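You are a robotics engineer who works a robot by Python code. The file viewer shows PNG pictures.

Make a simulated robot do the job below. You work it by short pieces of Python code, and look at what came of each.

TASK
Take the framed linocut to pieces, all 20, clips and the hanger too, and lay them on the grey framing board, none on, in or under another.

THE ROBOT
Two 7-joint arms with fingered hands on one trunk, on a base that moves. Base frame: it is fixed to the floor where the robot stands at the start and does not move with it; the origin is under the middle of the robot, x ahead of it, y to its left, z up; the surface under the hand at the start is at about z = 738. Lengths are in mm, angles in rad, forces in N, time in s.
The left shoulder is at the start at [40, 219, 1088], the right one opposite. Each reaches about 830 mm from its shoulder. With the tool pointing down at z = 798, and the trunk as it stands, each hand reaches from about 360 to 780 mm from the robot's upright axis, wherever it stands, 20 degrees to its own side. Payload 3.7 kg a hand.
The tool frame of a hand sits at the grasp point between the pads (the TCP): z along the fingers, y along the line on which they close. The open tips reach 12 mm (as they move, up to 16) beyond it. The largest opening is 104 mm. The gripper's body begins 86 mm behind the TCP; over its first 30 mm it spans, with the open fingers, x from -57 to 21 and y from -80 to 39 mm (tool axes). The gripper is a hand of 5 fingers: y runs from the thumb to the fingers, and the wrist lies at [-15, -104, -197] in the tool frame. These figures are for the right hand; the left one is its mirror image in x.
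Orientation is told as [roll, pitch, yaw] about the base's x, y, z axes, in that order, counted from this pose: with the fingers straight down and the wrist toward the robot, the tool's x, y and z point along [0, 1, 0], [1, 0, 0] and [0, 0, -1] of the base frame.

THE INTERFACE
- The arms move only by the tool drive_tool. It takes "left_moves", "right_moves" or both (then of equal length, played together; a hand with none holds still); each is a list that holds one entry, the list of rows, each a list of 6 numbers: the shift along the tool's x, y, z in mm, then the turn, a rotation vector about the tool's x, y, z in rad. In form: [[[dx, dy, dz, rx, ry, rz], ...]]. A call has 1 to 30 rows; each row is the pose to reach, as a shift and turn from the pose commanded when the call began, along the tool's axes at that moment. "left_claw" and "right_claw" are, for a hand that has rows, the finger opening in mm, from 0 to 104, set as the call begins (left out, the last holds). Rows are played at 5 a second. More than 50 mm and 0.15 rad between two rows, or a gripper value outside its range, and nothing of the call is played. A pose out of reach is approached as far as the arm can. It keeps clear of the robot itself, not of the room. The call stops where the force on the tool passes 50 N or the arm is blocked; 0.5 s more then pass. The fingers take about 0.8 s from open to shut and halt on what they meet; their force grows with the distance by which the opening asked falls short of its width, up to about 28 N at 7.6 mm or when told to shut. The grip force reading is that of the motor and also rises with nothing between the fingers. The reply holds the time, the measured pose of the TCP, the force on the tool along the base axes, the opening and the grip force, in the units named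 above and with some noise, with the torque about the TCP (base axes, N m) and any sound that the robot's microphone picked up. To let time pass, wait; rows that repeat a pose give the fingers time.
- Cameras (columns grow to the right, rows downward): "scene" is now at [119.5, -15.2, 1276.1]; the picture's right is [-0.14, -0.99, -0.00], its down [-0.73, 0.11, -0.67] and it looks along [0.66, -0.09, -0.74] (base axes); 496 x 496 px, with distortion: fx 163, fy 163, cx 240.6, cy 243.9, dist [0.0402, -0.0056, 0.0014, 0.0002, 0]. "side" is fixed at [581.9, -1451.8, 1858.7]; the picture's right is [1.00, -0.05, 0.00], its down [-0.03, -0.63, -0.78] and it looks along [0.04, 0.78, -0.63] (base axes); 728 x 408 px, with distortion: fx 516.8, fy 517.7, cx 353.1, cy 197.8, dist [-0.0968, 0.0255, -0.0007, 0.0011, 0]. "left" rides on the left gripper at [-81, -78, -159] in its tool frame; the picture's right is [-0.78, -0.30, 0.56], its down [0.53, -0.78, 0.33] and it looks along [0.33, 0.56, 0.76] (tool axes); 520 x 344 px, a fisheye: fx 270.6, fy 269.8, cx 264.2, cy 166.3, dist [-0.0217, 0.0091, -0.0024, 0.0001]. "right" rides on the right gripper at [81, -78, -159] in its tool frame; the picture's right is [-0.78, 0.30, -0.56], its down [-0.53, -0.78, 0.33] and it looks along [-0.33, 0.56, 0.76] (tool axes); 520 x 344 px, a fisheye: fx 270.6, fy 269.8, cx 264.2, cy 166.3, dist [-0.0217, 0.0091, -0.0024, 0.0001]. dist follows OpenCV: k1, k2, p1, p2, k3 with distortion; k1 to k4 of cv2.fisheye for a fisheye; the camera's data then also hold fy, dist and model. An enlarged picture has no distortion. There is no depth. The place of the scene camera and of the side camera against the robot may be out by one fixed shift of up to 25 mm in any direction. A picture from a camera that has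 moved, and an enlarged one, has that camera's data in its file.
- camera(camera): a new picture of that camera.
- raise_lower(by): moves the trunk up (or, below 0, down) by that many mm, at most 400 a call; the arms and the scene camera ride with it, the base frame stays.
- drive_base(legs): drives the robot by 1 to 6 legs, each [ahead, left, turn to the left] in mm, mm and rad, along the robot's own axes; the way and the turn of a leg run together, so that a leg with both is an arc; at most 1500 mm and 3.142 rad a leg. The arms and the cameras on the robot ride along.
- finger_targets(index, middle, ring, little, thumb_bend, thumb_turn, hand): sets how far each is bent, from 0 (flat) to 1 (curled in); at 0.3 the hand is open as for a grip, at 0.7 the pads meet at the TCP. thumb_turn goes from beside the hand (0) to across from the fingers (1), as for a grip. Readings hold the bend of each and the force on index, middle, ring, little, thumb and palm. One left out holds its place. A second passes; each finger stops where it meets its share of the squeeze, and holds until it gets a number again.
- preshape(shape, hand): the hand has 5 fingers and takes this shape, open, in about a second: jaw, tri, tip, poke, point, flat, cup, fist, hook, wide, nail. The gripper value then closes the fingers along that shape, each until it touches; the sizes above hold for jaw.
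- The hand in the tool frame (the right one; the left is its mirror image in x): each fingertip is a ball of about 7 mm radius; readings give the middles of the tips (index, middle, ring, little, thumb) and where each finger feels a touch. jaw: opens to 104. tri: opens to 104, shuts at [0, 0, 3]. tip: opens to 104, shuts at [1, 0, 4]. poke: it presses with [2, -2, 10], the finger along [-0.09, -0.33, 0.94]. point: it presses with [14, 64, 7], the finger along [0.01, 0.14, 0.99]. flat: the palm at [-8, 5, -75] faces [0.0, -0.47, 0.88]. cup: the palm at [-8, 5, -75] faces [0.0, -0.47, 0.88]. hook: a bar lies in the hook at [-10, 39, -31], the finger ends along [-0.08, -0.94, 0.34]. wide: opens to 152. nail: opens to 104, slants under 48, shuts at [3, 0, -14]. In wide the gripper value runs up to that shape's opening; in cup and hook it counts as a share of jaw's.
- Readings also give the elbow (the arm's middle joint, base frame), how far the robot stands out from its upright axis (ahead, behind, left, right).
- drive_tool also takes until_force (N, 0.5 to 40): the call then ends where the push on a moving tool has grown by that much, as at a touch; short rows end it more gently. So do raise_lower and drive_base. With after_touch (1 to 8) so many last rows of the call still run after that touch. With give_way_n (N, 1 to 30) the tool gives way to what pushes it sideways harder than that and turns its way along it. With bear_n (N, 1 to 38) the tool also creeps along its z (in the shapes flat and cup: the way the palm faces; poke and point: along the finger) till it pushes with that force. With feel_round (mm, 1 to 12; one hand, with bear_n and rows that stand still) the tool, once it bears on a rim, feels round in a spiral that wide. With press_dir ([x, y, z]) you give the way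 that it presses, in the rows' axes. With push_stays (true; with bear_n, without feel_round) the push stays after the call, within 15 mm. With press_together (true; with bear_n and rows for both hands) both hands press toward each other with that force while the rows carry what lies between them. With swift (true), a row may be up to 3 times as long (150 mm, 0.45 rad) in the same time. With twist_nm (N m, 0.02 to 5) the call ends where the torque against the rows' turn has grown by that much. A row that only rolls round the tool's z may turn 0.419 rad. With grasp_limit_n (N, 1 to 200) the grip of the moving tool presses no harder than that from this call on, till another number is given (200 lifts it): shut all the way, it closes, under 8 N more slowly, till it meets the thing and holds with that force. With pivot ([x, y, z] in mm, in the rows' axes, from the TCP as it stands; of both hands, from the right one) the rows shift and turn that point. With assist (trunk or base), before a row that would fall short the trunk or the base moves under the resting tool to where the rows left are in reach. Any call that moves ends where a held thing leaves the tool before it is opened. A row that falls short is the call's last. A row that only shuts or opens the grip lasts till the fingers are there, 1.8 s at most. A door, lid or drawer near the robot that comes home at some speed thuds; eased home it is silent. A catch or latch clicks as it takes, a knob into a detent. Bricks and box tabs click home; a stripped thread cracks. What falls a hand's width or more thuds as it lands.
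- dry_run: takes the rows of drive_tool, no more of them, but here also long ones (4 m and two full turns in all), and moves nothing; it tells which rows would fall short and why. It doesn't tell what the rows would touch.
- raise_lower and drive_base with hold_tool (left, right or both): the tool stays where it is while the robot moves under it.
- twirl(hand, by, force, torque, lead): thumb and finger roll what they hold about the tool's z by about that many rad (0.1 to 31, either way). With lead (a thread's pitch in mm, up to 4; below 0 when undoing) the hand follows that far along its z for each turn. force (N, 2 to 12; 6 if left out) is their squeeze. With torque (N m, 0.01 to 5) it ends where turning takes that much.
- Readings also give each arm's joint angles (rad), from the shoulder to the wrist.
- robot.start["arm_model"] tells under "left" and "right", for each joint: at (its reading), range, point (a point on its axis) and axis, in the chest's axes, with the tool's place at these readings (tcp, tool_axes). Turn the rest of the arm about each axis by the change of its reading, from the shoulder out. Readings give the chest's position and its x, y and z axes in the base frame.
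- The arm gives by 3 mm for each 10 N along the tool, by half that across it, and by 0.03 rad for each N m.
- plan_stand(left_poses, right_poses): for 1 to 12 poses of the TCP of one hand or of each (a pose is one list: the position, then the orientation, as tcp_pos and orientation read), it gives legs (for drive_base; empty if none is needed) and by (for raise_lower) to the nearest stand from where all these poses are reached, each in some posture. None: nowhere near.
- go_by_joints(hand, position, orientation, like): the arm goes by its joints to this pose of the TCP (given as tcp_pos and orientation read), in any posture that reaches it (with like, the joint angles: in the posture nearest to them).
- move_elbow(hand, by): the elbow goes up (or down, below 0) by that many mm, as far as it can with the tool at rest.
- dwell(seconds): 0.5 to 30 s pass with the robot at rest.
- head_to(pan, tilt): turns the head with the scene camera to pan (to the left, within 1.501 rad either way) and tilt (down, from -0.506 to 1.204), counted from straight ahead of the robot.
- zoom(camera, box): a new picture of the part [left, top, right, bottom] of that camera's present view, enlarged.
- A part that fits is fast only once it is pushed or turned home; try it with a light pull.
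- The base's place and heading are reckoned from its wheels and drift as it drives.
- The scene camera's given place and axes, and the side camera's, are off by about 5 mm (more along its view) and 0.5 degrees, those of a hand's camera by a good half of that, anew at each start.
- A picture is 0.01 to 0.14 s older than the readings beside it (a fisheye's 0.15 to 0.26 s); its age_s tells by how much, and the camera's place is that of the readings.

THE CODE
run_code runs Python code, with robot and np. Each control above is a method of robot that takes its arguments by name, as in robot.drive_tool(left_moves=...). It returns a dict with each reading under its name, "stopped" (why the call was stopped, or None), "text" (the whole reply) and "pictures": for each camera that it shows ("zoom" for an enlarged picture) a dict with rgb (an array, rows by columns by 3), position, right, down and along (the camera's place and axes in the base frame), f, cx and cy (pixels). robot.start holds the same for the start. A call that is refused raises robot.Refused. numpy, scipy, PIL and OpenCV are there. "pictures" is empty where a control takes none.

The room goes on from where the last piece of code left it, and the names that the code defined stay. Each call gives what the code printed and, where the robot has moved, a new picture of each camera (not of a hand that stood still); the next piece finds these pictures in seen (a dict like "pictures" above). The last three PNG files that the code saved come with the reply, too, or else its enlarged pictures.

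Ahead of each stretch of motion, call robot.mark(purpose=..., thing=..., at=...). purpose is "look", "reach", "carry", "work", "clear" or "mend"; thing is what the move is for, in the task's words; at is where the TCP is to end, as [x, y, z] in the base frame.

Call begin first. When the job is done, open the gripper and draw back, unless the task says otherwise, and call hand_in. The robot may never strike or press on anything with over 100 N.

Request:
begin()

```text
The code runs in /workdir/runs/start0.
clock: 0.0
left_tcp_pos: [492.7, 79.6, 999.3]
left_orientation: [0.001, 0.001, -0.002]
left_ft_force: [0.3, 0.0, 0.5]
left_ft_torque: [-0.01, 0.01, 0.04]
left_opening: 103.6
left_gripper_force: 0.1
left_shape: jaw
left_bend: [0.3, 0.3, 0.3, 0.3, 0.3, 0.97]
left_finger forces: [0.0, 0.0, 0.1, 0.0, 0.1, 0.0]
left_fingertips: [[-5.8, 58.1, 2.6], [11.0, 59.8, 3.8], [28.1, 59.9, 0.5], [42.4, 57.2, -18.3], [0.3, -58.9, 2.0]]
left_joint angles: [1.323, 0.4, -0.883, 1.923, 0.831, -1.983, 1.066]
left_elbow: [333.0, 328.1, 1025.8]
right_tcp_pos: [404.8, -281.5, 1065.0]
right_orientation: [0.0, 0.002, 0.001]
right_ft_force: [-0.1, 0.3, 0.7]
right_ft_torque: [0.04, 0.02, 0.02]
right_opening: 103.6
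right_gripper_force: 0.1
right_shape: jaw
right_bend: [0.3, 0.3, 0.3, 0.3, 0.3, 0.97]
right_finger forces: [0.0, 0.0, 0.1, 0.0, 0.1, 0.0]
right_fingertips: [[6.1, 57.7, 3.2], [-10.3, 58.7, 3.7], [-27.7, 58.2, -0.3], [-42.9, 56.7, -19.4], [0.2, -59.0, 2.7]]
right_joint angles: [1.319, 1.052, -0.545, 2.171, -1.806, 1.95, -2.285]
right_elbow: [205.9, -489.3, 1062.8]
trunk travel left (down, up): [-325.0, 146.0]
robot x, y, heading: [1.1, -2.5, -0.0]
stands out: [567.0, 387.0, 400.0, 569.0]
chest position: [1.7, -1.2, 1086.9]
chest axes: [[1.0, 0.0, -0.0017], [0.0, 1.0, 0.001], [0.0017, -0.001, 1.0]]
head pan, tilt: [-0.141, 0.833]
at 0 s; pictures: scene, right, left, side
```

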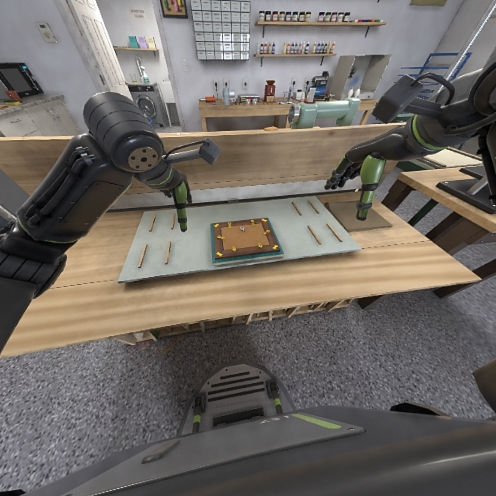

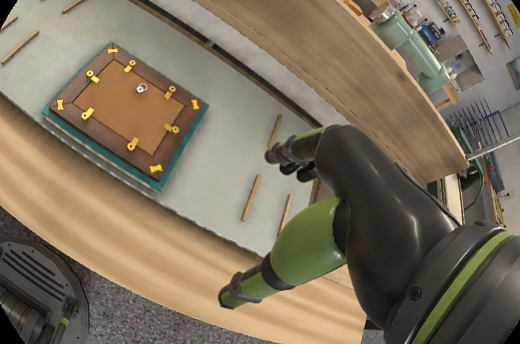

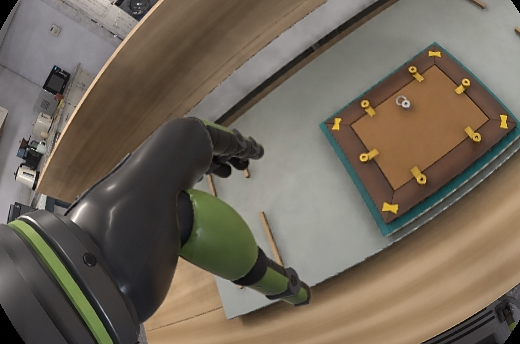

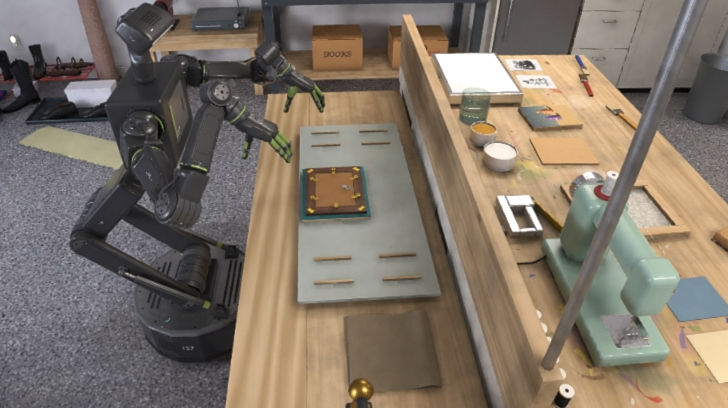

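```python
import numpy as np, cv2
from PIL import Image
print(robot.start.keys())
for k,v in robot.start['pictures'].items():
    print(k,{a:(b if a!='rgb' else b.shape) for a,b in v.items()})
z1=robot.zoom(camera='left',box=[310,30,520,240])
z2=robot.zoom(camera='right',box=[30,30,220,200])
z3=robot.zoom(camera='scene',box=[200,200,295,275])
print(z1['text'])
for z in (z1,z2,z3):
    print({a:(b if a!='rgb' else b.shape) for a,b in z['pictures']['zoom'].items()})
```

```text
dict_keys(['stopped', 'text', 'clock', 'left_tcp_pos', 'left_orientation', 'left_ft_force', 'left_ft_torque', 'left_opening', 'left_gripper_force', 'left_shape', 'left_bend', 'left_finger forces', 'left_fingertips', 'left_joint angles', 'left_elbow', 'right_tcp_pos', 'right_orientation', 'right_ft_force', 'right_ft_torque', 'right_opening', 'right_gripper_force', 'right_shape', 'right_bend', 'right_finger forces', 'right_fingertips', 'right_joint angles', 'right_elbow', 'trunk travel left (down, up)', 'robot x, y, heading', 'stands out', 'chest position', 'chest axes', 'head pan, tilt', 'pictures', 'arm_model'])
scene {'position': array([ 119.5,  -15.2, 1276.1]), 'right': array([-1.414e-01, -9.899e-01, -8.000e-04]), 'down': array([-0.7335,  0.1053, -0.6715]), 'along': array([ 0.6648, -0.0944, -0.741 ]), 'f': 163.0, 'cx': 240.6, 'cy': 243.9, 'fy': 163.0, 'dist': array([ 0.0402, -0.0056,  0.0014,  0.0002,  0.    ]), 'model': 'radial', 'age_s': 0.031, 'rgb': (496, 496, 3)}
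right {'position': array([ 327.5, -201.3, 1226.2]), 'right': array([ 0.2964, -0.7767,  0.5559]), 'down': array([-0.7776, -0.5342, -0.3318]), 'along': array([ 0.5546, -0.3338, -0.7622]), 'f': 270.6, 'cx': 264.2, 'cy': 166.3, 'fy': 269.8, 'dist': array([-0.0217,  0.0091, -0.0024,  0.0001]), 'model': 'fisheye', 'age_s': 0.242, 'rgb': (344, 520, 3)}
left {'position': array([ 4.1360e+02, -2.0000e-01,  1.1595e+03]), 'right': array([-0.2968, -0.7757, -0.557 ]), 'down': array([-0.7771,  0.5351, -0.3313]), 'along': array([ 0.555 ,  0.3345, -0.7616]), 'f': 270.6, 'cx': 264.2, 'cy': 166.3, 'fy': 269.8, 'dist': array([-0.0217,  0.0091, -0.0024,  0.0001]), 'model': 'fisheye', 'age_s': 0.25, 'rgb': (344, 520, 3)}
side {'position': array([  581.9, -1451.8,  1858.7]), 'right': array([ 0.9988, -0.0484,  0.    ]), 'down': array([-0.0304, -0.6272, -0.7782]), 'along': array([ 0.0377,  0.7773, -0.628 ]), 'f': 516.8, 'cx': 353.1, 'cy': 197.8, 'fy': 517.7, 'dist': array([-0.0968,  0.0255, -0.0007,  0.0011,  0.    ]), 'model': 'radial', 'age_s': 0.032, 'rgb': (408, 728, 3)}
1.26 times; it has an f, cx and cy of its own
{'position': array([ 4.1360e+02, -2.0000e-01,  1.1595e+03]), 'right': array([-0.2968, -0.7757, -0.557 ]), 'down': array([-0.7771,  0.5351, -0.3313]), 'along': array([ 0.555 ,  0.3345, -0.7616]), 'f': 342.3, 'cx': -59.1, 'cy': 340.7, 'age_s': 0.25, 'rgb': (520, 520, 3)}
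{'position': array([ 327.5, -201.3, 1226.2]), 'right': array([ 0.2964, -0.7767,  0.5559]), 'down': array([-0.7776, -0.5342, -0.3318]), 'along': array([ 0.5546, -0.3338, -0.7622]), 'f': 421.7, 'cx': 589.7, 'cy': 395.1, 'age_s': 0.242, 'rgb': (520, 520, 3)}
{'position': array([ 119.5,  -15.2, 1276.1]), 'right': array([-1.414e-01, -9.899e-01, -8.000e-04]), 'down': array([-0.7335,  0.1053, -0.6715]), 'along': array([ 0.6648, -0.0944, -0.741 ]), 'f': 854.3, 'cx': 212.0, 'cy': 281.3, 'age_s': 0.031, 'rgb': (496, 496, 3)}
at 0 s; pictures: 002_zoom.png, 003_zoom.png, 004_zoom.png
```

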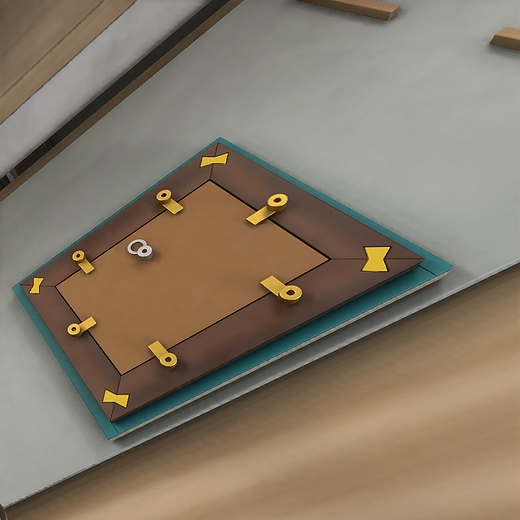

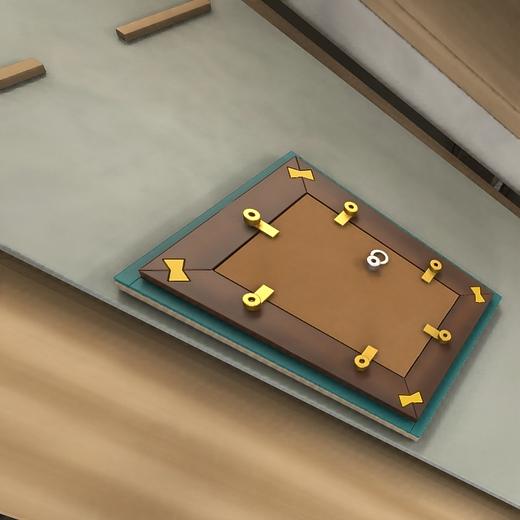

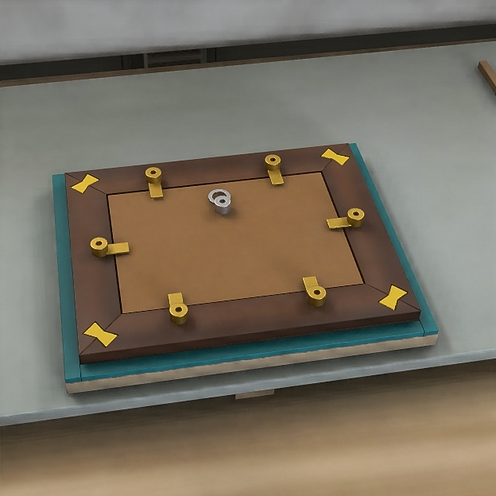

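```python
z1=robot.zoom(camera='left',box=[385,55,445,115])
z2=robot.zoom(camera='left',box=[350,140,440,240])
z3=robot.zoom(camera='side',box=[285,150,385,235])
```

```text
at 0 s; pictures: 005_zoom.png, 006_zoom.png, 007_zoom.png
```

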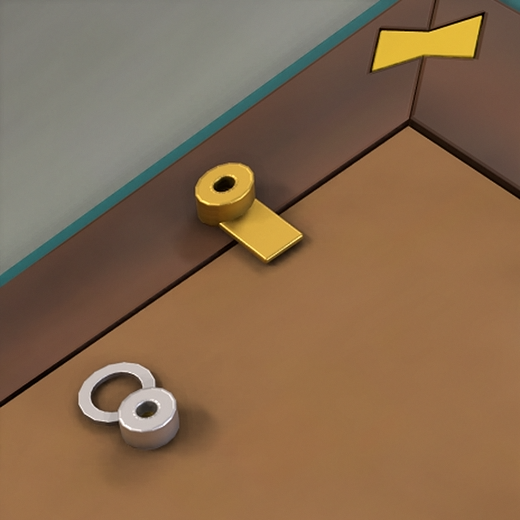

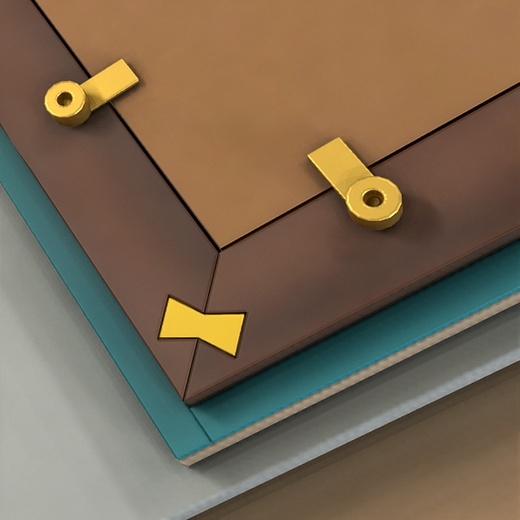

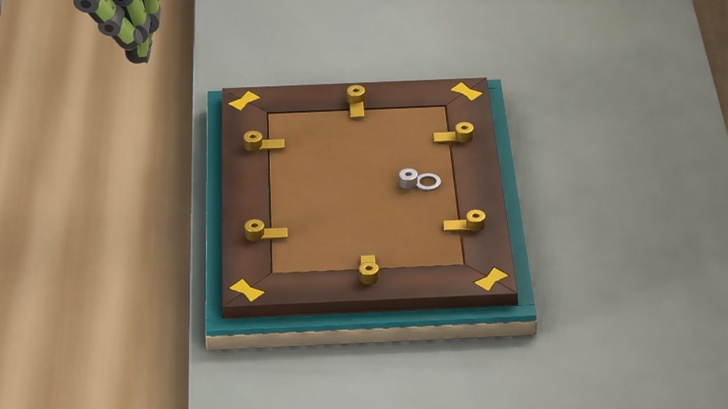

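```python
z4=robot.zoom(camera='scene',box=[205,212,250,270])
z5=robot.zoom(camera='scene',box=[110,150,370,330])
z6=robot.zoom(camera='side',box=[280,110,460,320])
```

```text
at 0 s; pictures: 008_zoom.png, 009_zoom.png, 010_zoom.png
```

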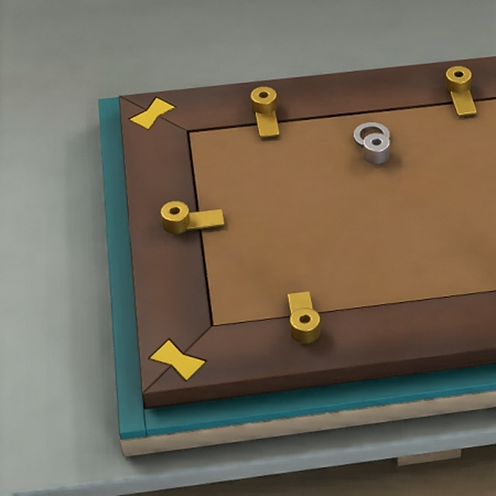

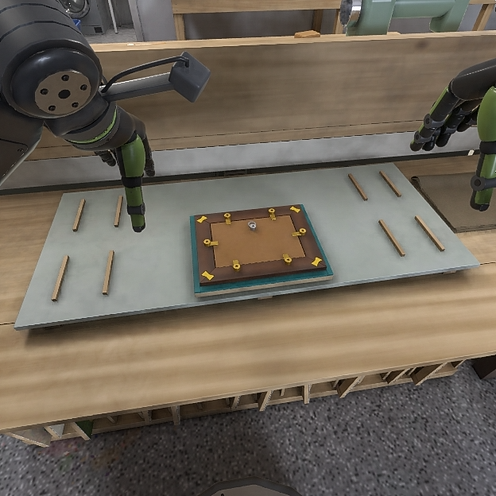

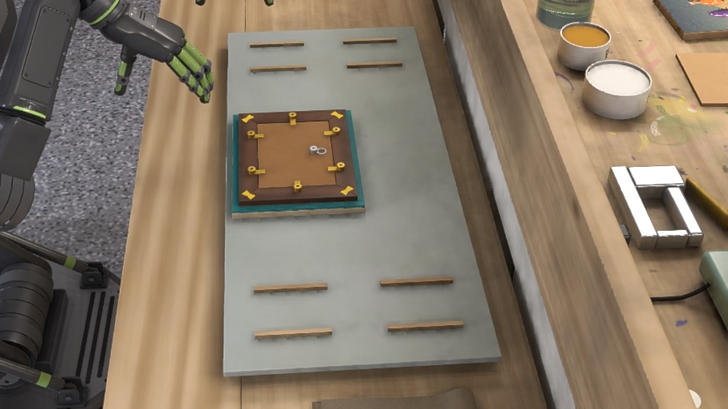

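```python
import numpy as np, cv2, json
from PIL import Image, ImageDraw
from scipy.spatial.transform import Rotation as Rot
np.set_printoptions(precision=2, suppress=True, linewidth=160)
def camR(p): return np.array([p['right'],p['down'],p['along']])
def proj(p,X):
    X=np.atleast_2d(np.array(X,float)); c=(X-p['position'])@camR(p).T
    m=p.get('model'); fx=p['f']; fy=p.get('fy',fx)
    if m=='fisheye':
        r=np.hypot(c[:,0],c[:,1]); th=np.arctan2(r,c[:,2]); k=p['dist']
        td=th*(1+k[0]*th**2+k[1]*th**4+k[2]*th**6+k[3]*th**8)
        s=td/np.maximum(r,1e-9); x=c[:,0]*s; y=c[:,1]*s
    else:
        x=c[:,0]/c[:,2]; y=c[:,1]/c[:,2]
        if m=='radial':
            k1,k2,p1,p2,k3=p['dist']; r2=x*x+y*y; q=1+k1*r2+k2*r2**2+k3*r2**3
            x,y=x*q+2*p1*x*y+p2*(r2+2*x*x), y*q+p1*(r2+2*y*y)+2*p2*x*y
    return np.stack([fx*x+p['cx'],fy*y+p['cy']],1)
def ray(p,uv):
    m=p.get('model'); fx=p['f']; fy=p.get('fy',fx)
    K=np.array([[fx,0,p['cx']],[0,fy,p['cy']],[0,0,1.]]); a=np.array([[uv]],float)
    if m=='fisheye': x,y=cv2.fisheye.undistortPoints(a,K,np.array(p['dist']))[0,0]
    elif m=='radial': x,y=cv2.undistortPoints(a,K,np.array(p['dist']))[0,0]
    else: x,y=(uv[0]-p['cx'])/fx,(uv[1]-p['cy'])/fy
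    d=np.array([x,y,1.])@camR(p); return np.array(p['position'],float),d/np.linalg.norm(d)
def onz(p,uv,z):
    o,d=ray(p,uv); return o+d*(z-o[2])/d[2]
def tri(rs):
    A=np.zeros((3,3));b=np.zeros(3)
    for o,d in rs:
        M=np.eye(3)-np.outer(d,d);A+=M;b+=M@o
    X=np.linalg.solve(A,b)
    return X,[float(np.linalg.norm(np.cross(X-o,d))) for o,d in rs]
ZL=robot.zoom(camera='left',box=[310,30,520,240])['pictures']['zoom']
ZR=robot.zoom(camera='right',box=[30,30,220,200])['pictures']['zoom']
ZS=robot.zoom(camera='scene',box=[200,200,295,275])['pictures']['zoom']
ZD=robot.zoom(camera='side',box=[285,150,385,235])['pictures']['zoom']
pts={'cL':((74,329),(251,216),(98,244),(356,91)),
'cFL':((78,256),(351,207),(153,173),(464,128)),
'cFR':((164,195),(436,264),(273,160),(476,216)),
'cR':((277,200),(445,335),(356,213),(369,269)),
'cNR':((291,292),(361,361),(317,292),(254,226)),
'cNL':((170,359),(251,300),(178,310),(252,137)),
'han':((145,251),(373,260),(222,202),(408,174))}
for k,v in pts.items():
    X,e=tri([ray(ZL,v[0]),ray(ZR,v[1])]); X2,e2=tri([ray(ZS,v[2]),ray(ZD,v[3])])
    print(k,X,np.round(e,1),X2,np.round(e2,1),X2-X)
print(robot.start['arm_model'])
```

```text
cL [586.7    5.35 799.29] [0.5 0.5] [584.31   5.93 812.9 ] [0.8 0.8] [-2.38  0.58 13.62]
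cFL [663.9  -43.46 800.13] [0.1 0.1] [659.68 -43.34 813.55] [0.9 0.9] [-4.22  0.12 13.42]
cFR [ 664.63 -144.69  803.54] [0.4 0.4] [ 662.25 -144.21  813.8 ] [0.4 0.4] [-2.37  0.48 10.26]
cR [ 591.07 -197.16  802.7 ] [0. 0.] [ 589.03 -196.62  813.99] [0.6 0.6] [-2.04  0.54 11.29]
cNR [ 513.59 -148.17  804.16] [0.2 0.2] [ 512.77 -147.78  813.76] [0.4 0.4] [-0.83  0.39  9.6 ]
cNL [510.77 -48.38 803.79] [0. 0.] [510.18 -46.68 813.25] [0.7 0.7] [-0.59  1.7   9.46]
han [619.58 -95.13 803.51] [0.3 0.3] [618.08 -94.36 812.86] [0.4 0.4] [-1.5   0.77  9.35]
{'left': {'at': [1.32366, 0.4002, -0.88314, 1.92265, 0.8313, -1.98269, 1.06675], 'range': [[-1.15192, 2.96706], [-0.40143, 2.56563], [-2.56563, 2.56563], [0.03491, 2.51327], [-2.86234, 2.86234], [-2.00713, 2.00713], [-3.00197, 3.00197]], 'point': [[38.1, 151.8, 0.5], [38.1, 220.3, 0.4], [123.2, 257.3, -20.9], [330.5, 329.6, -59.8], [360.7, 256.9, -5.3], [382.8, 97.2, 111.7], [416.0, 97.2, 67.8]], 'axis': [[0.0, -1.0, 0.001], [0.243, 0.001, 0.97], [-0.8934, -0.3894, 0.2242], [0.0521, -0.5854, -0.8091], [-0.1111, 0.8017, -0.5873], [-0.6981, -0.4835, -0.5281], [-0.6037, 0.0009, 0.7972]], 'slides': [False, False, False, False, False, False, False], 'tcp': [487.7, 82.0, -85.3], 'tool_axes': [[0.0, 1.0, -0.0011], [1.0, 0.0, 0.0023], [0.0023, -0.0011, -1.0]]}, 'right': {'at': [1.31999, 1.05261, -0.54384, 2.17119, -1.80572, 1.94901, -2.28481], 'range': [[-1.15192, 2.96706], [-0.40143, 2.56563], [-2.56563, 2.56563], [0.03491, 2.51327], [-2.86234, 2.86234], [-2.00713, 2.00713], [-3.00197, 3.00197]], 'point': [[38.1, -149.5, 0.8], [38.1, -218.0, 0.9], [83.8, -300.7, -10.6], [203.4, -488.4, -23.2], [243.2, -434.0, 44.9], [295.4, -294.0, 176.5], [328.6, -294.1, 132.6]], 'axis': [[0.0, -1.0, 0.001], [-0.2465, -0.001, -0.9691], [0.4801, -0.8688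, -0.1212], [-0.5929, -0.4232, 0.6851], [0.2622, 0.703, 0.6611], [-0.6025, 0.6544, -0.4569], [0.6037, -0.0007, -0.7972]], 'slides': [False, False, False, False, False, False, False], 'tcp': [400.3, -279.2, -20.5], 'tool_axes': [[0.0, 1.0, -0.0009], [1.0, 0.0, 0.0024], [0.0024, -0.0009, -1.0]]}}
at 0 s; pictures: 012_zoom.png, 013_zoom.png, 014_zoom.png
```

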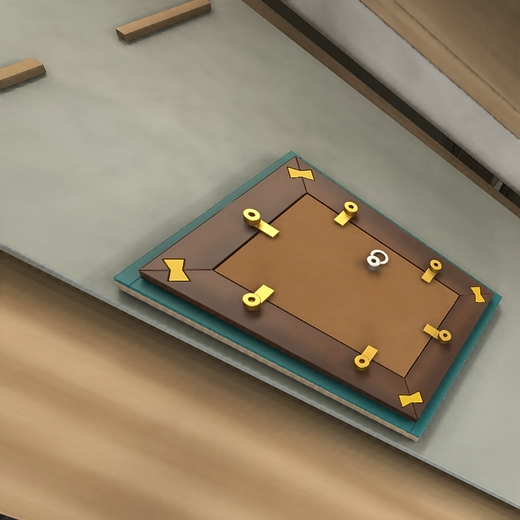

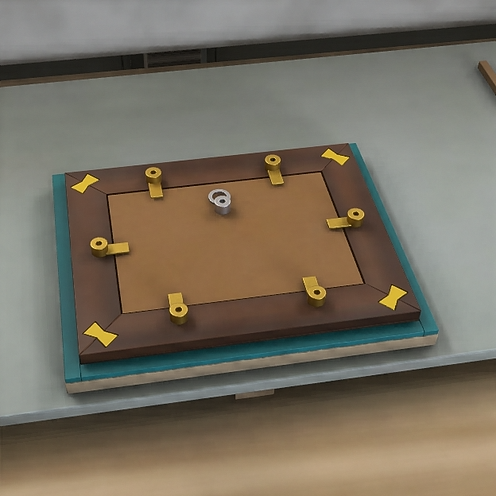

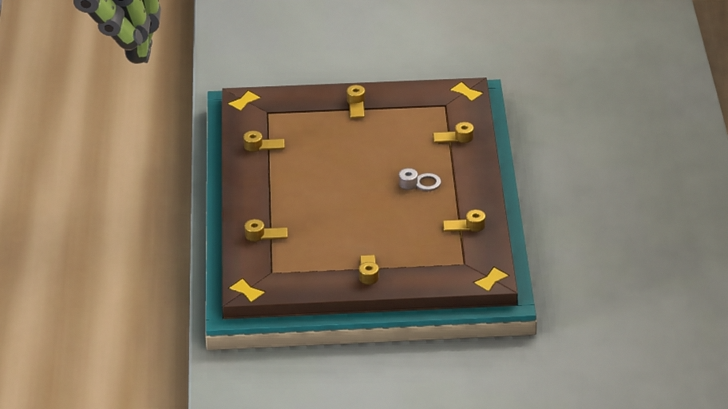

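```python
CAM=dict(robot.start['pictures'])
def zat(cam,X,half,base=None):
    p=(base or CAM)[cam]; uv=proj(p,X)[0]
    d=np.linalg.norm(np.array(X)-p['position'])
    a=proj(p,np.array(X)+half*np.array(p['right']))[0]; b=proj(p,np.array(X)+half*np.array(p['down']))[0]
    h=max(np.linalg.norm(a-uv),np.linalg.norm(b-uv)); H,W=p['rgb'].shape[:2]
    box=[max(0,uv[0]-h),max(0,uv[1]-h),min(W,uv[0]+h),min(H,uv[1]+h)]
    r=robot.zoom(camera=cam,box=[int(round(v)) for v in box])
    return r['pictures']['zoom']
def save(name,img,s=1):
    im=Image.fromarray(np.asarray(img).astype(np.uint8))
    if s!=1: im=im.resize((int(im.width*s),int(im.height*s)),Image.LANCZOS)
    im.save(name)
a=zat('scene',[495,10,790],45); b=zat('side',[495,-200,785],45); c=zat('right',[495,-200,780],45)
save('a.png',a['rgb'],2);save('b.png',b['rgb'],1.5);save('c.png',c['rgb'],2)
```

```text
at 0 s; pictures: a.png, b.png, c.png
```

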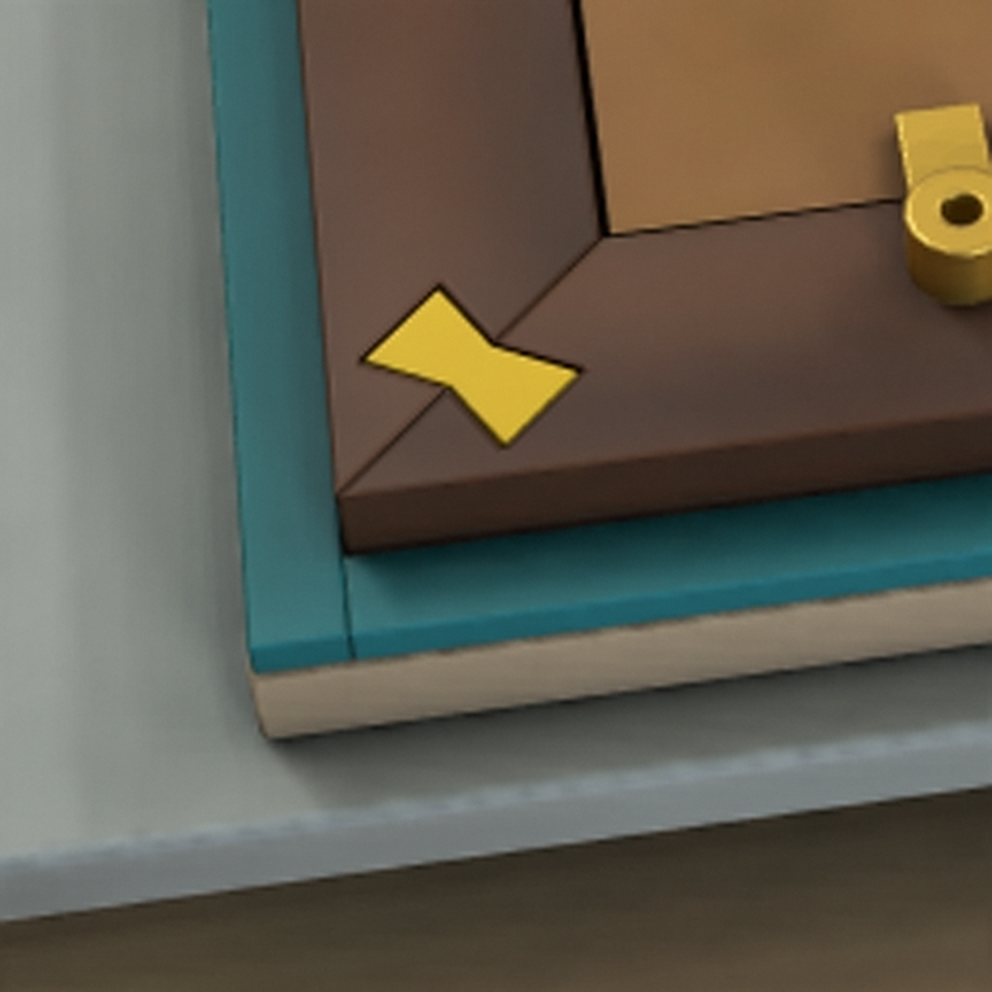

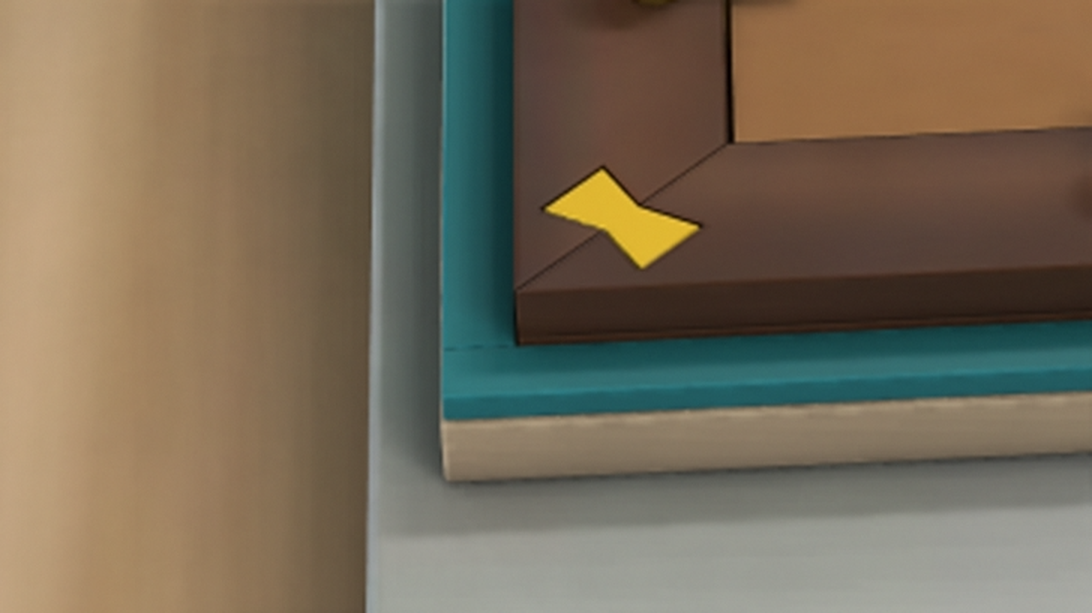

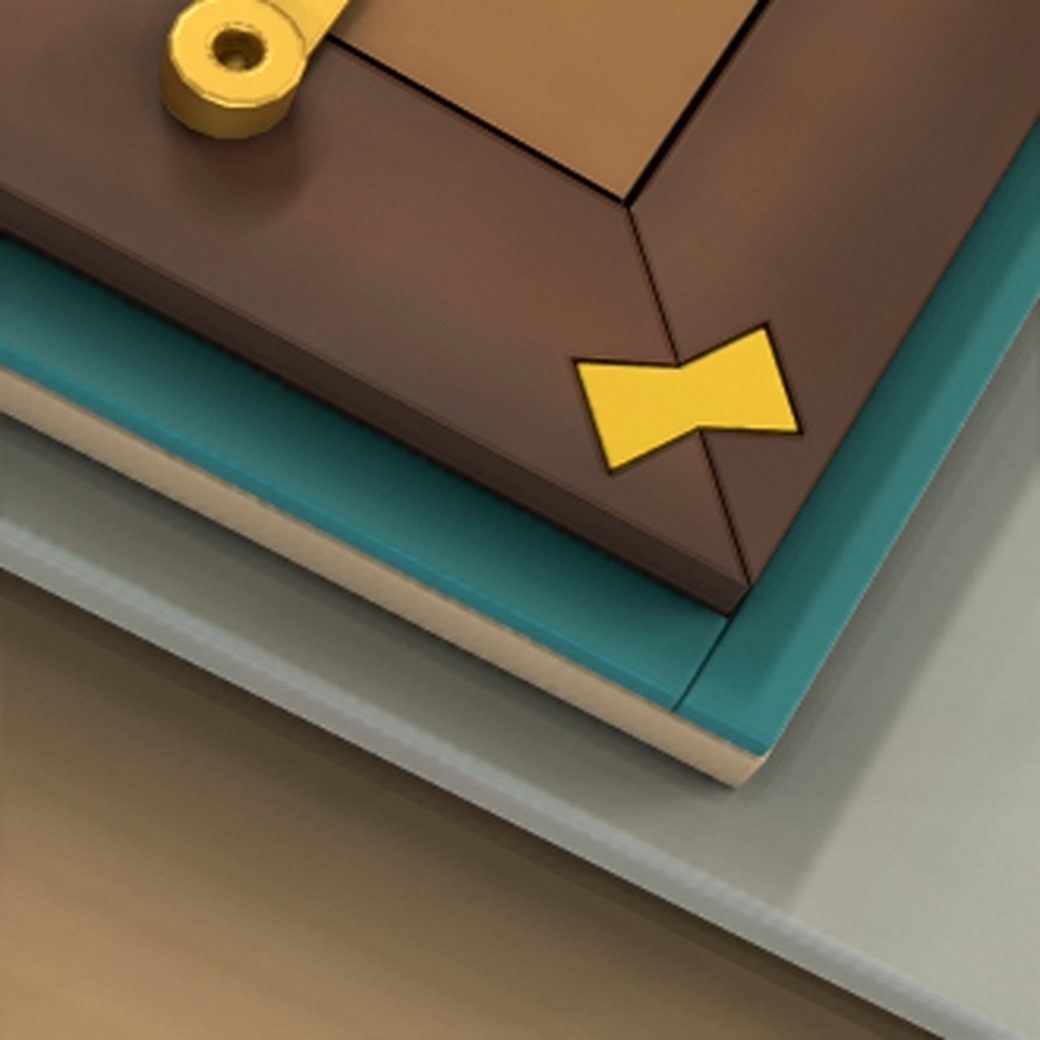

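```python
def tiles(cam,box,step,base=None):
    p=(base or CAM)[cam]; H,W=p['rgb'].shape[:2]; out=[]
    x0,y0,x1,y1=box
    nx=max(1,int(np.ceil((x1-x0)/step))); ny=max(1,int(np.ceil((y1-y0)/step)))
    for i in range(nx):
        for j in range(ny):
            cx=x0+(i+.5)*(x1-x0)/nx; cy=y0+(j+.5)*(y1-y0)/ny; h=step*0.62
            b=[int(max(0,cx-h)),int(max(0,cy-h)),int(min(W,cx+h)),int(min(H,cy+h))]
            try: out.append(robot.zoom(camera=cam,box=b)['pictures']['zoom'])
            except robot.Refused as e: print('ref',e)
    return out
def ortho(ts,z,xr,yr,res):
    # picture: up = +x, left = +y
    xs=np.arange(xr[1],xr[0],-res); ys=np.arange(yr[1],yr[0],-res)
    Y,X=np.meshgrid(ys,xs); P=np.stack([X.ravel(),Y.ravel(),np.full(X.size,float(z))],1)
    out=np.zeros(X.shape+(3,),np.uint8); best=np.full(X.shape,-1e9)
    for t in ts:
        uv=proj(t,P); H,W=t['rgb'].shape[:2]
        u=uv[:,0].reshape(X.shape).astype(np.float32); v=uv[:,1].reshape(X.shape).astype(np.float32)
        sc=np.minimum(np.minimum(u,W-1-u),np.minimum(v,H-1-v))
        front=(((P-t['position'])@np.array(t['along']))>0).reshape(X.shape)
        im=cv2.remap(np.ascontiguousarray(t['rgb']),u,v,cv2.INTER_CUBIC)
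        m=(sc>best)&(sc>0)&front; out[m]=im[m]; best[m]=sc[m]
    return out
def grid(img,xr,yr,res,step=20):
    im=Image.fromarray(img.copy()); d=ImageDraw.Draw(im)
    for x in np.arange(np.ceil(xr[0]/step)*step,xr[1],step):
        v=(xr[1]-x)/res; d.line([(0,v),(8,v)],fill=(255,0,0)); d.text((10,v-5),str(int(x)),fill=(255,255,255))
        for y in np.arange(np.ceil(yr[0]/step)*step,yr[1],step):
            u=(yr[1]-y)/res; d.line([(u-2,v),(u+2,v)],fill=(255,0,0)); d.line([(u,v-2),(u,v+2)],fill=(255,0,0))
    for y in np.arange(np.ceil(yr[0]/step)*step,yr[1],step):
        u=(yr[1]-y)/res; d.line([(u,0),(u,8)],fill=(255,0,0)); d.text((u-10,10),str(int(y)),fill=(255,255,255))
    return np.array(im)
import time; t=time.time()
T={}
T['scene']=tiles('scene',[205,212,290,270],45)
T['left']=tiles('left',[315,38,520,240],70)
T['right']=tiles('right',[38,38,212,195],60)
T['side']=tiles('side',[295,160,375,225],45)
print(time.time()-t,{k:len(v) for k,v in T.items()})
xr=(465,710);yr=(-245,55)
save('a.png',grid(ortho(T['scene'],803,xr,yr,.3),xr,yr,.3))
save('b.png',grid(ortho(T['left'],793,xr,yr,.3),xr,yr,.3))
save('c.png',grid(ortho(T['right'],793,xr,yr,.3),xr,yr,.3))
```

```text
30.433690309524536 {'scene': 4, 'left': 9, 'right': 9, 'side': 4}
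at 0 s; pictures: a.png, b.png, c.png
```

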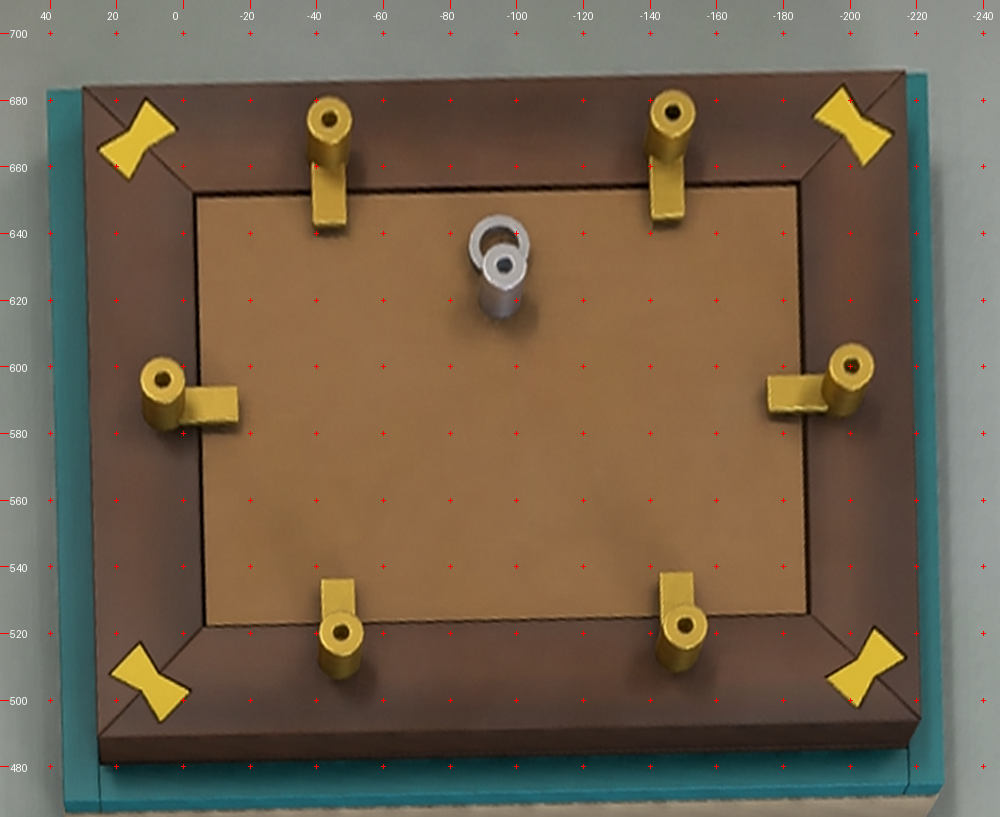

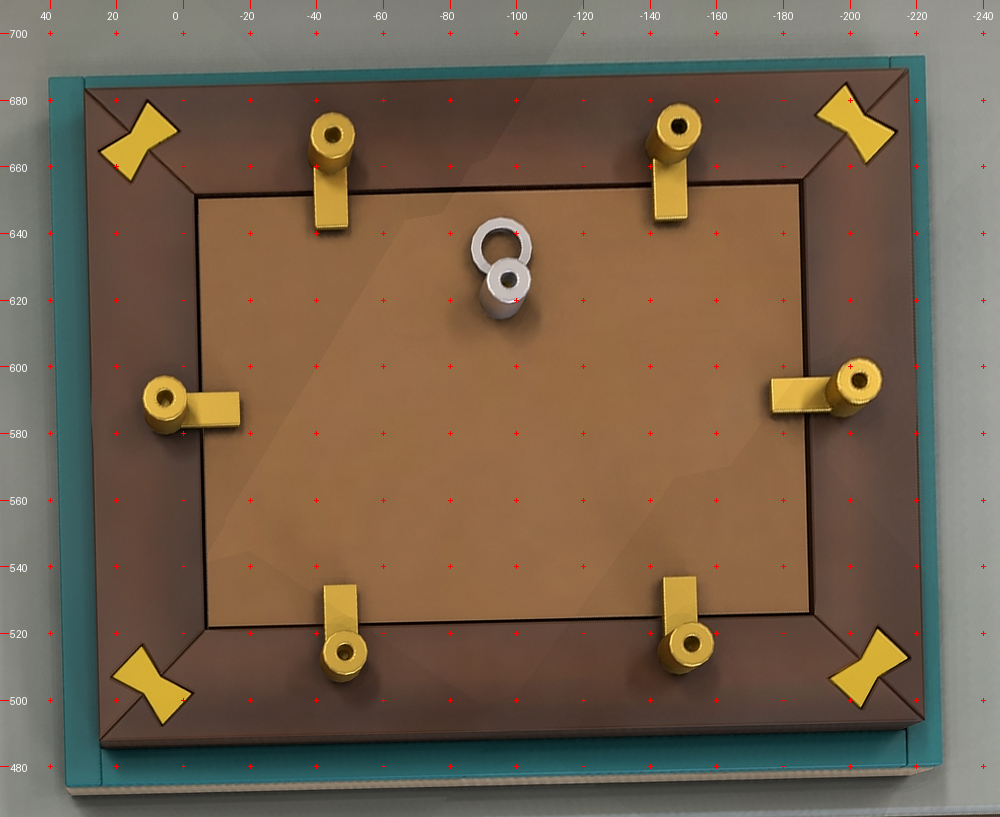

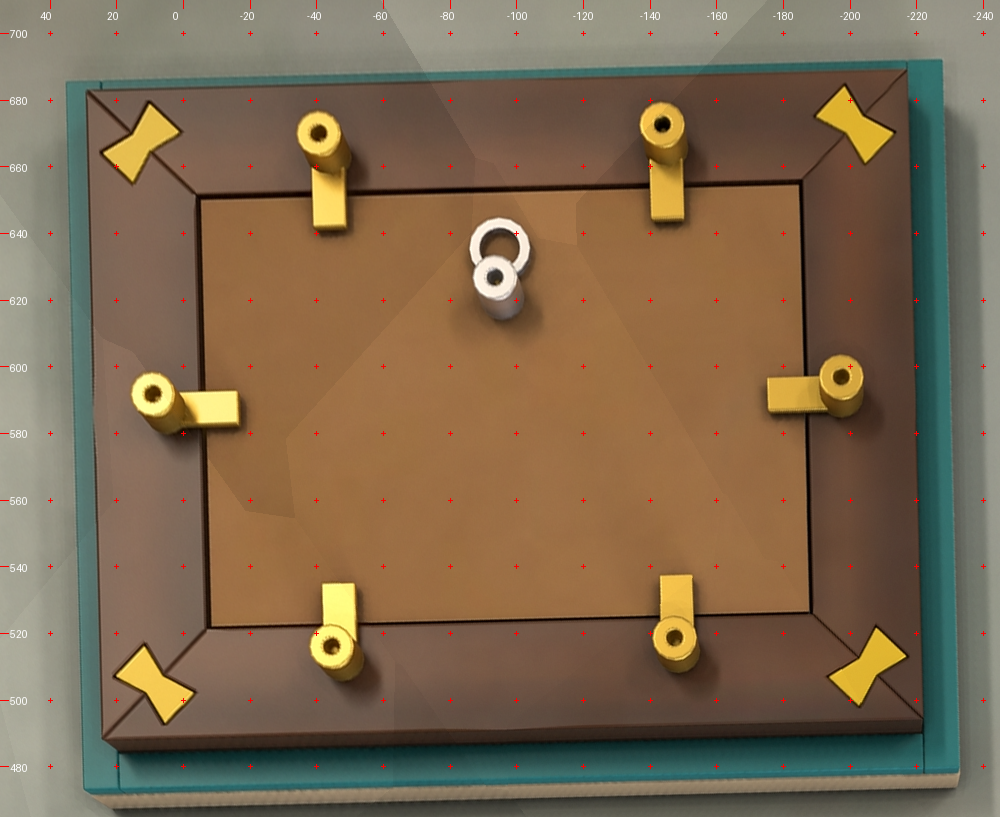

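```python
def oray(pos,z,xr,yr,res,uv):
    P=np.array([xr[1]-uv[1]*res,yr[1]-uv[0]*res,z]); d=P-pos; return np.array(pos),d/np.linalg.norm(d)
L={'cL':(164.5,398),'cFL':(332.5,134.5),'cFR':(679,126),'cR':(859,381),'cNR':(691.5,644),'cNL':(345,652),'han':(509,279.5),
 'oFL':(85,89),'oFR':(908,69),'oNR':(924,719),'oNL':(100,741),'iFL':(195,193),'iFR':(804,179),'iNR':(814,615),'iNL':(206,629)}
Rr={'cL':(153,394),'cFL':(318.5,133),'cFR':(662,124.5),'cR':(841,377),'cNR':(674.5,637.5),'cNL':(331.5,646),'han':(494.5,277),
 'oFL':(87,91),'oFR':(907,70),'oNR':(923,718),'oNL':(102,739),'iFL':(197,194),'iFR':(802,180),'iNR':(812,613),'iNL':(208,629)}
S={'cL':(162.5,379.5),'cFL':(329,119),'cFR':(672.5,112.5),'cR':(851,366),'cNR':(685,625.5),'cNL':(341,632.5),'han':(504.5,265),
 'oFL':(83,86),'oFR':(905,71),'oNR':(921,718),'oNL':(99,737),'iFL':(193,191),'iFR':(801,180),'iNR':(811,614),'iNL':(204,627)}
PT={}
for k in L:
    X,e=tri([oray(CAM['left']['position'],793,xr,yr,.3,L[k]),oray(CAM['right']['position'],793,xr,yr,.3,Rr[k])])
    X3,e3=tri([oray(CAM['left']['position'],793,xr,yr,.3,L[k]),oray(CAM['right']['position'],793,xr,yr,.3,Rr[k]),oray(CAM['scene']['position']-[0,0,10],793,xr,yr,.3,S[k])])
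    PT[k]=X3; print(k,X,np.round(e,1),X3,np.round(e3,1))
T['sceneB']=tiles('scene',[115,190,365,285],85)
T['sideB']=tiles('side',[292,120,445,305],95)
xb=(420,900);yb=(-620,430)
save('a.png',grid(ortho(T['sceneB'],778,xb,yb,.8),xb,yb,.8,50))
save('b.png',grid(ortho(T['sideB'],778,xb,yb,.8),xb,yb,.8,50))
```

```text
cL [587.15   5.5  800.41] [0.1 0.1] [586.83   5.48 801.52] [0.3 0.5 0.6]
cFL [663.56 -43.69 801.48] [0.1 0.1] [663.51 -43.52 801.8 ] [0.2 0.4 0.5]
cFR [ 665.41 -144.85  802.34] [0.2 0.2] [ 665.64 -144.67  802.04] [0.3 0.2 0.4]
cR [ 590.92 -197.39  802.61] [0. 0.] [ 591.14 -197.26  802.12] [0.4 0.1 0.5]
cNR [ 514.27 -148.51  802.68] [0.2 0.2] [ 514.39 -148.3   802.37] [0.3 0.3 0.5]
cNL [512.3  -47.46 801.43] [0.2 0.2] [512.32 -47.21 801.85] [0.4 0.4 0.6]
han [621.2  -95.44 801.39] [0.1 0.1] [621.28 -95.26 801.37] [0.2 0.2 0.4]
oFL [684.02  29.63 791.69] [0.2 0.2] [683.64  29.64 792.67] [0.1 0.6 0.8]
oFR [ 688.84 -217.1   793.39] [0.1 0.1] [ 689.15 -217.03  792.88] [0.4 0.1 0.4]
oNR [ 494.25 -221.84  793.67] [0.1 0.1] [ 494.33 -221.65  793.41] [0.3 0.2 0.5]
oNL [488.23  24.93 792.17] [0.4 0.4] [488.14  24.87 793.25] [0.5 0.6 0.6]
iFL [652.87  -3.5  791.69] [0.1 0.1] [652.69  -3.36 792.36] [0.2 0.5 0.7]
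iFR [ 655.49 -185.65  793.94] [0.2 0.2] [ 655.77 -185.57  793.42] [0.4 0.1 0.4]
iNR [ 525.28 -188.59  794.34] [0.2 0.2] [ 525.46 -188.52  793.69] [0.4 0.3 0.4]
iNL [521.74  -6.85 791.81] [0.1 0.1] [521.68  -6.71 792.58] [0.3 0.5 0.7]
at 0 s; pictures: a.png, b.png
```

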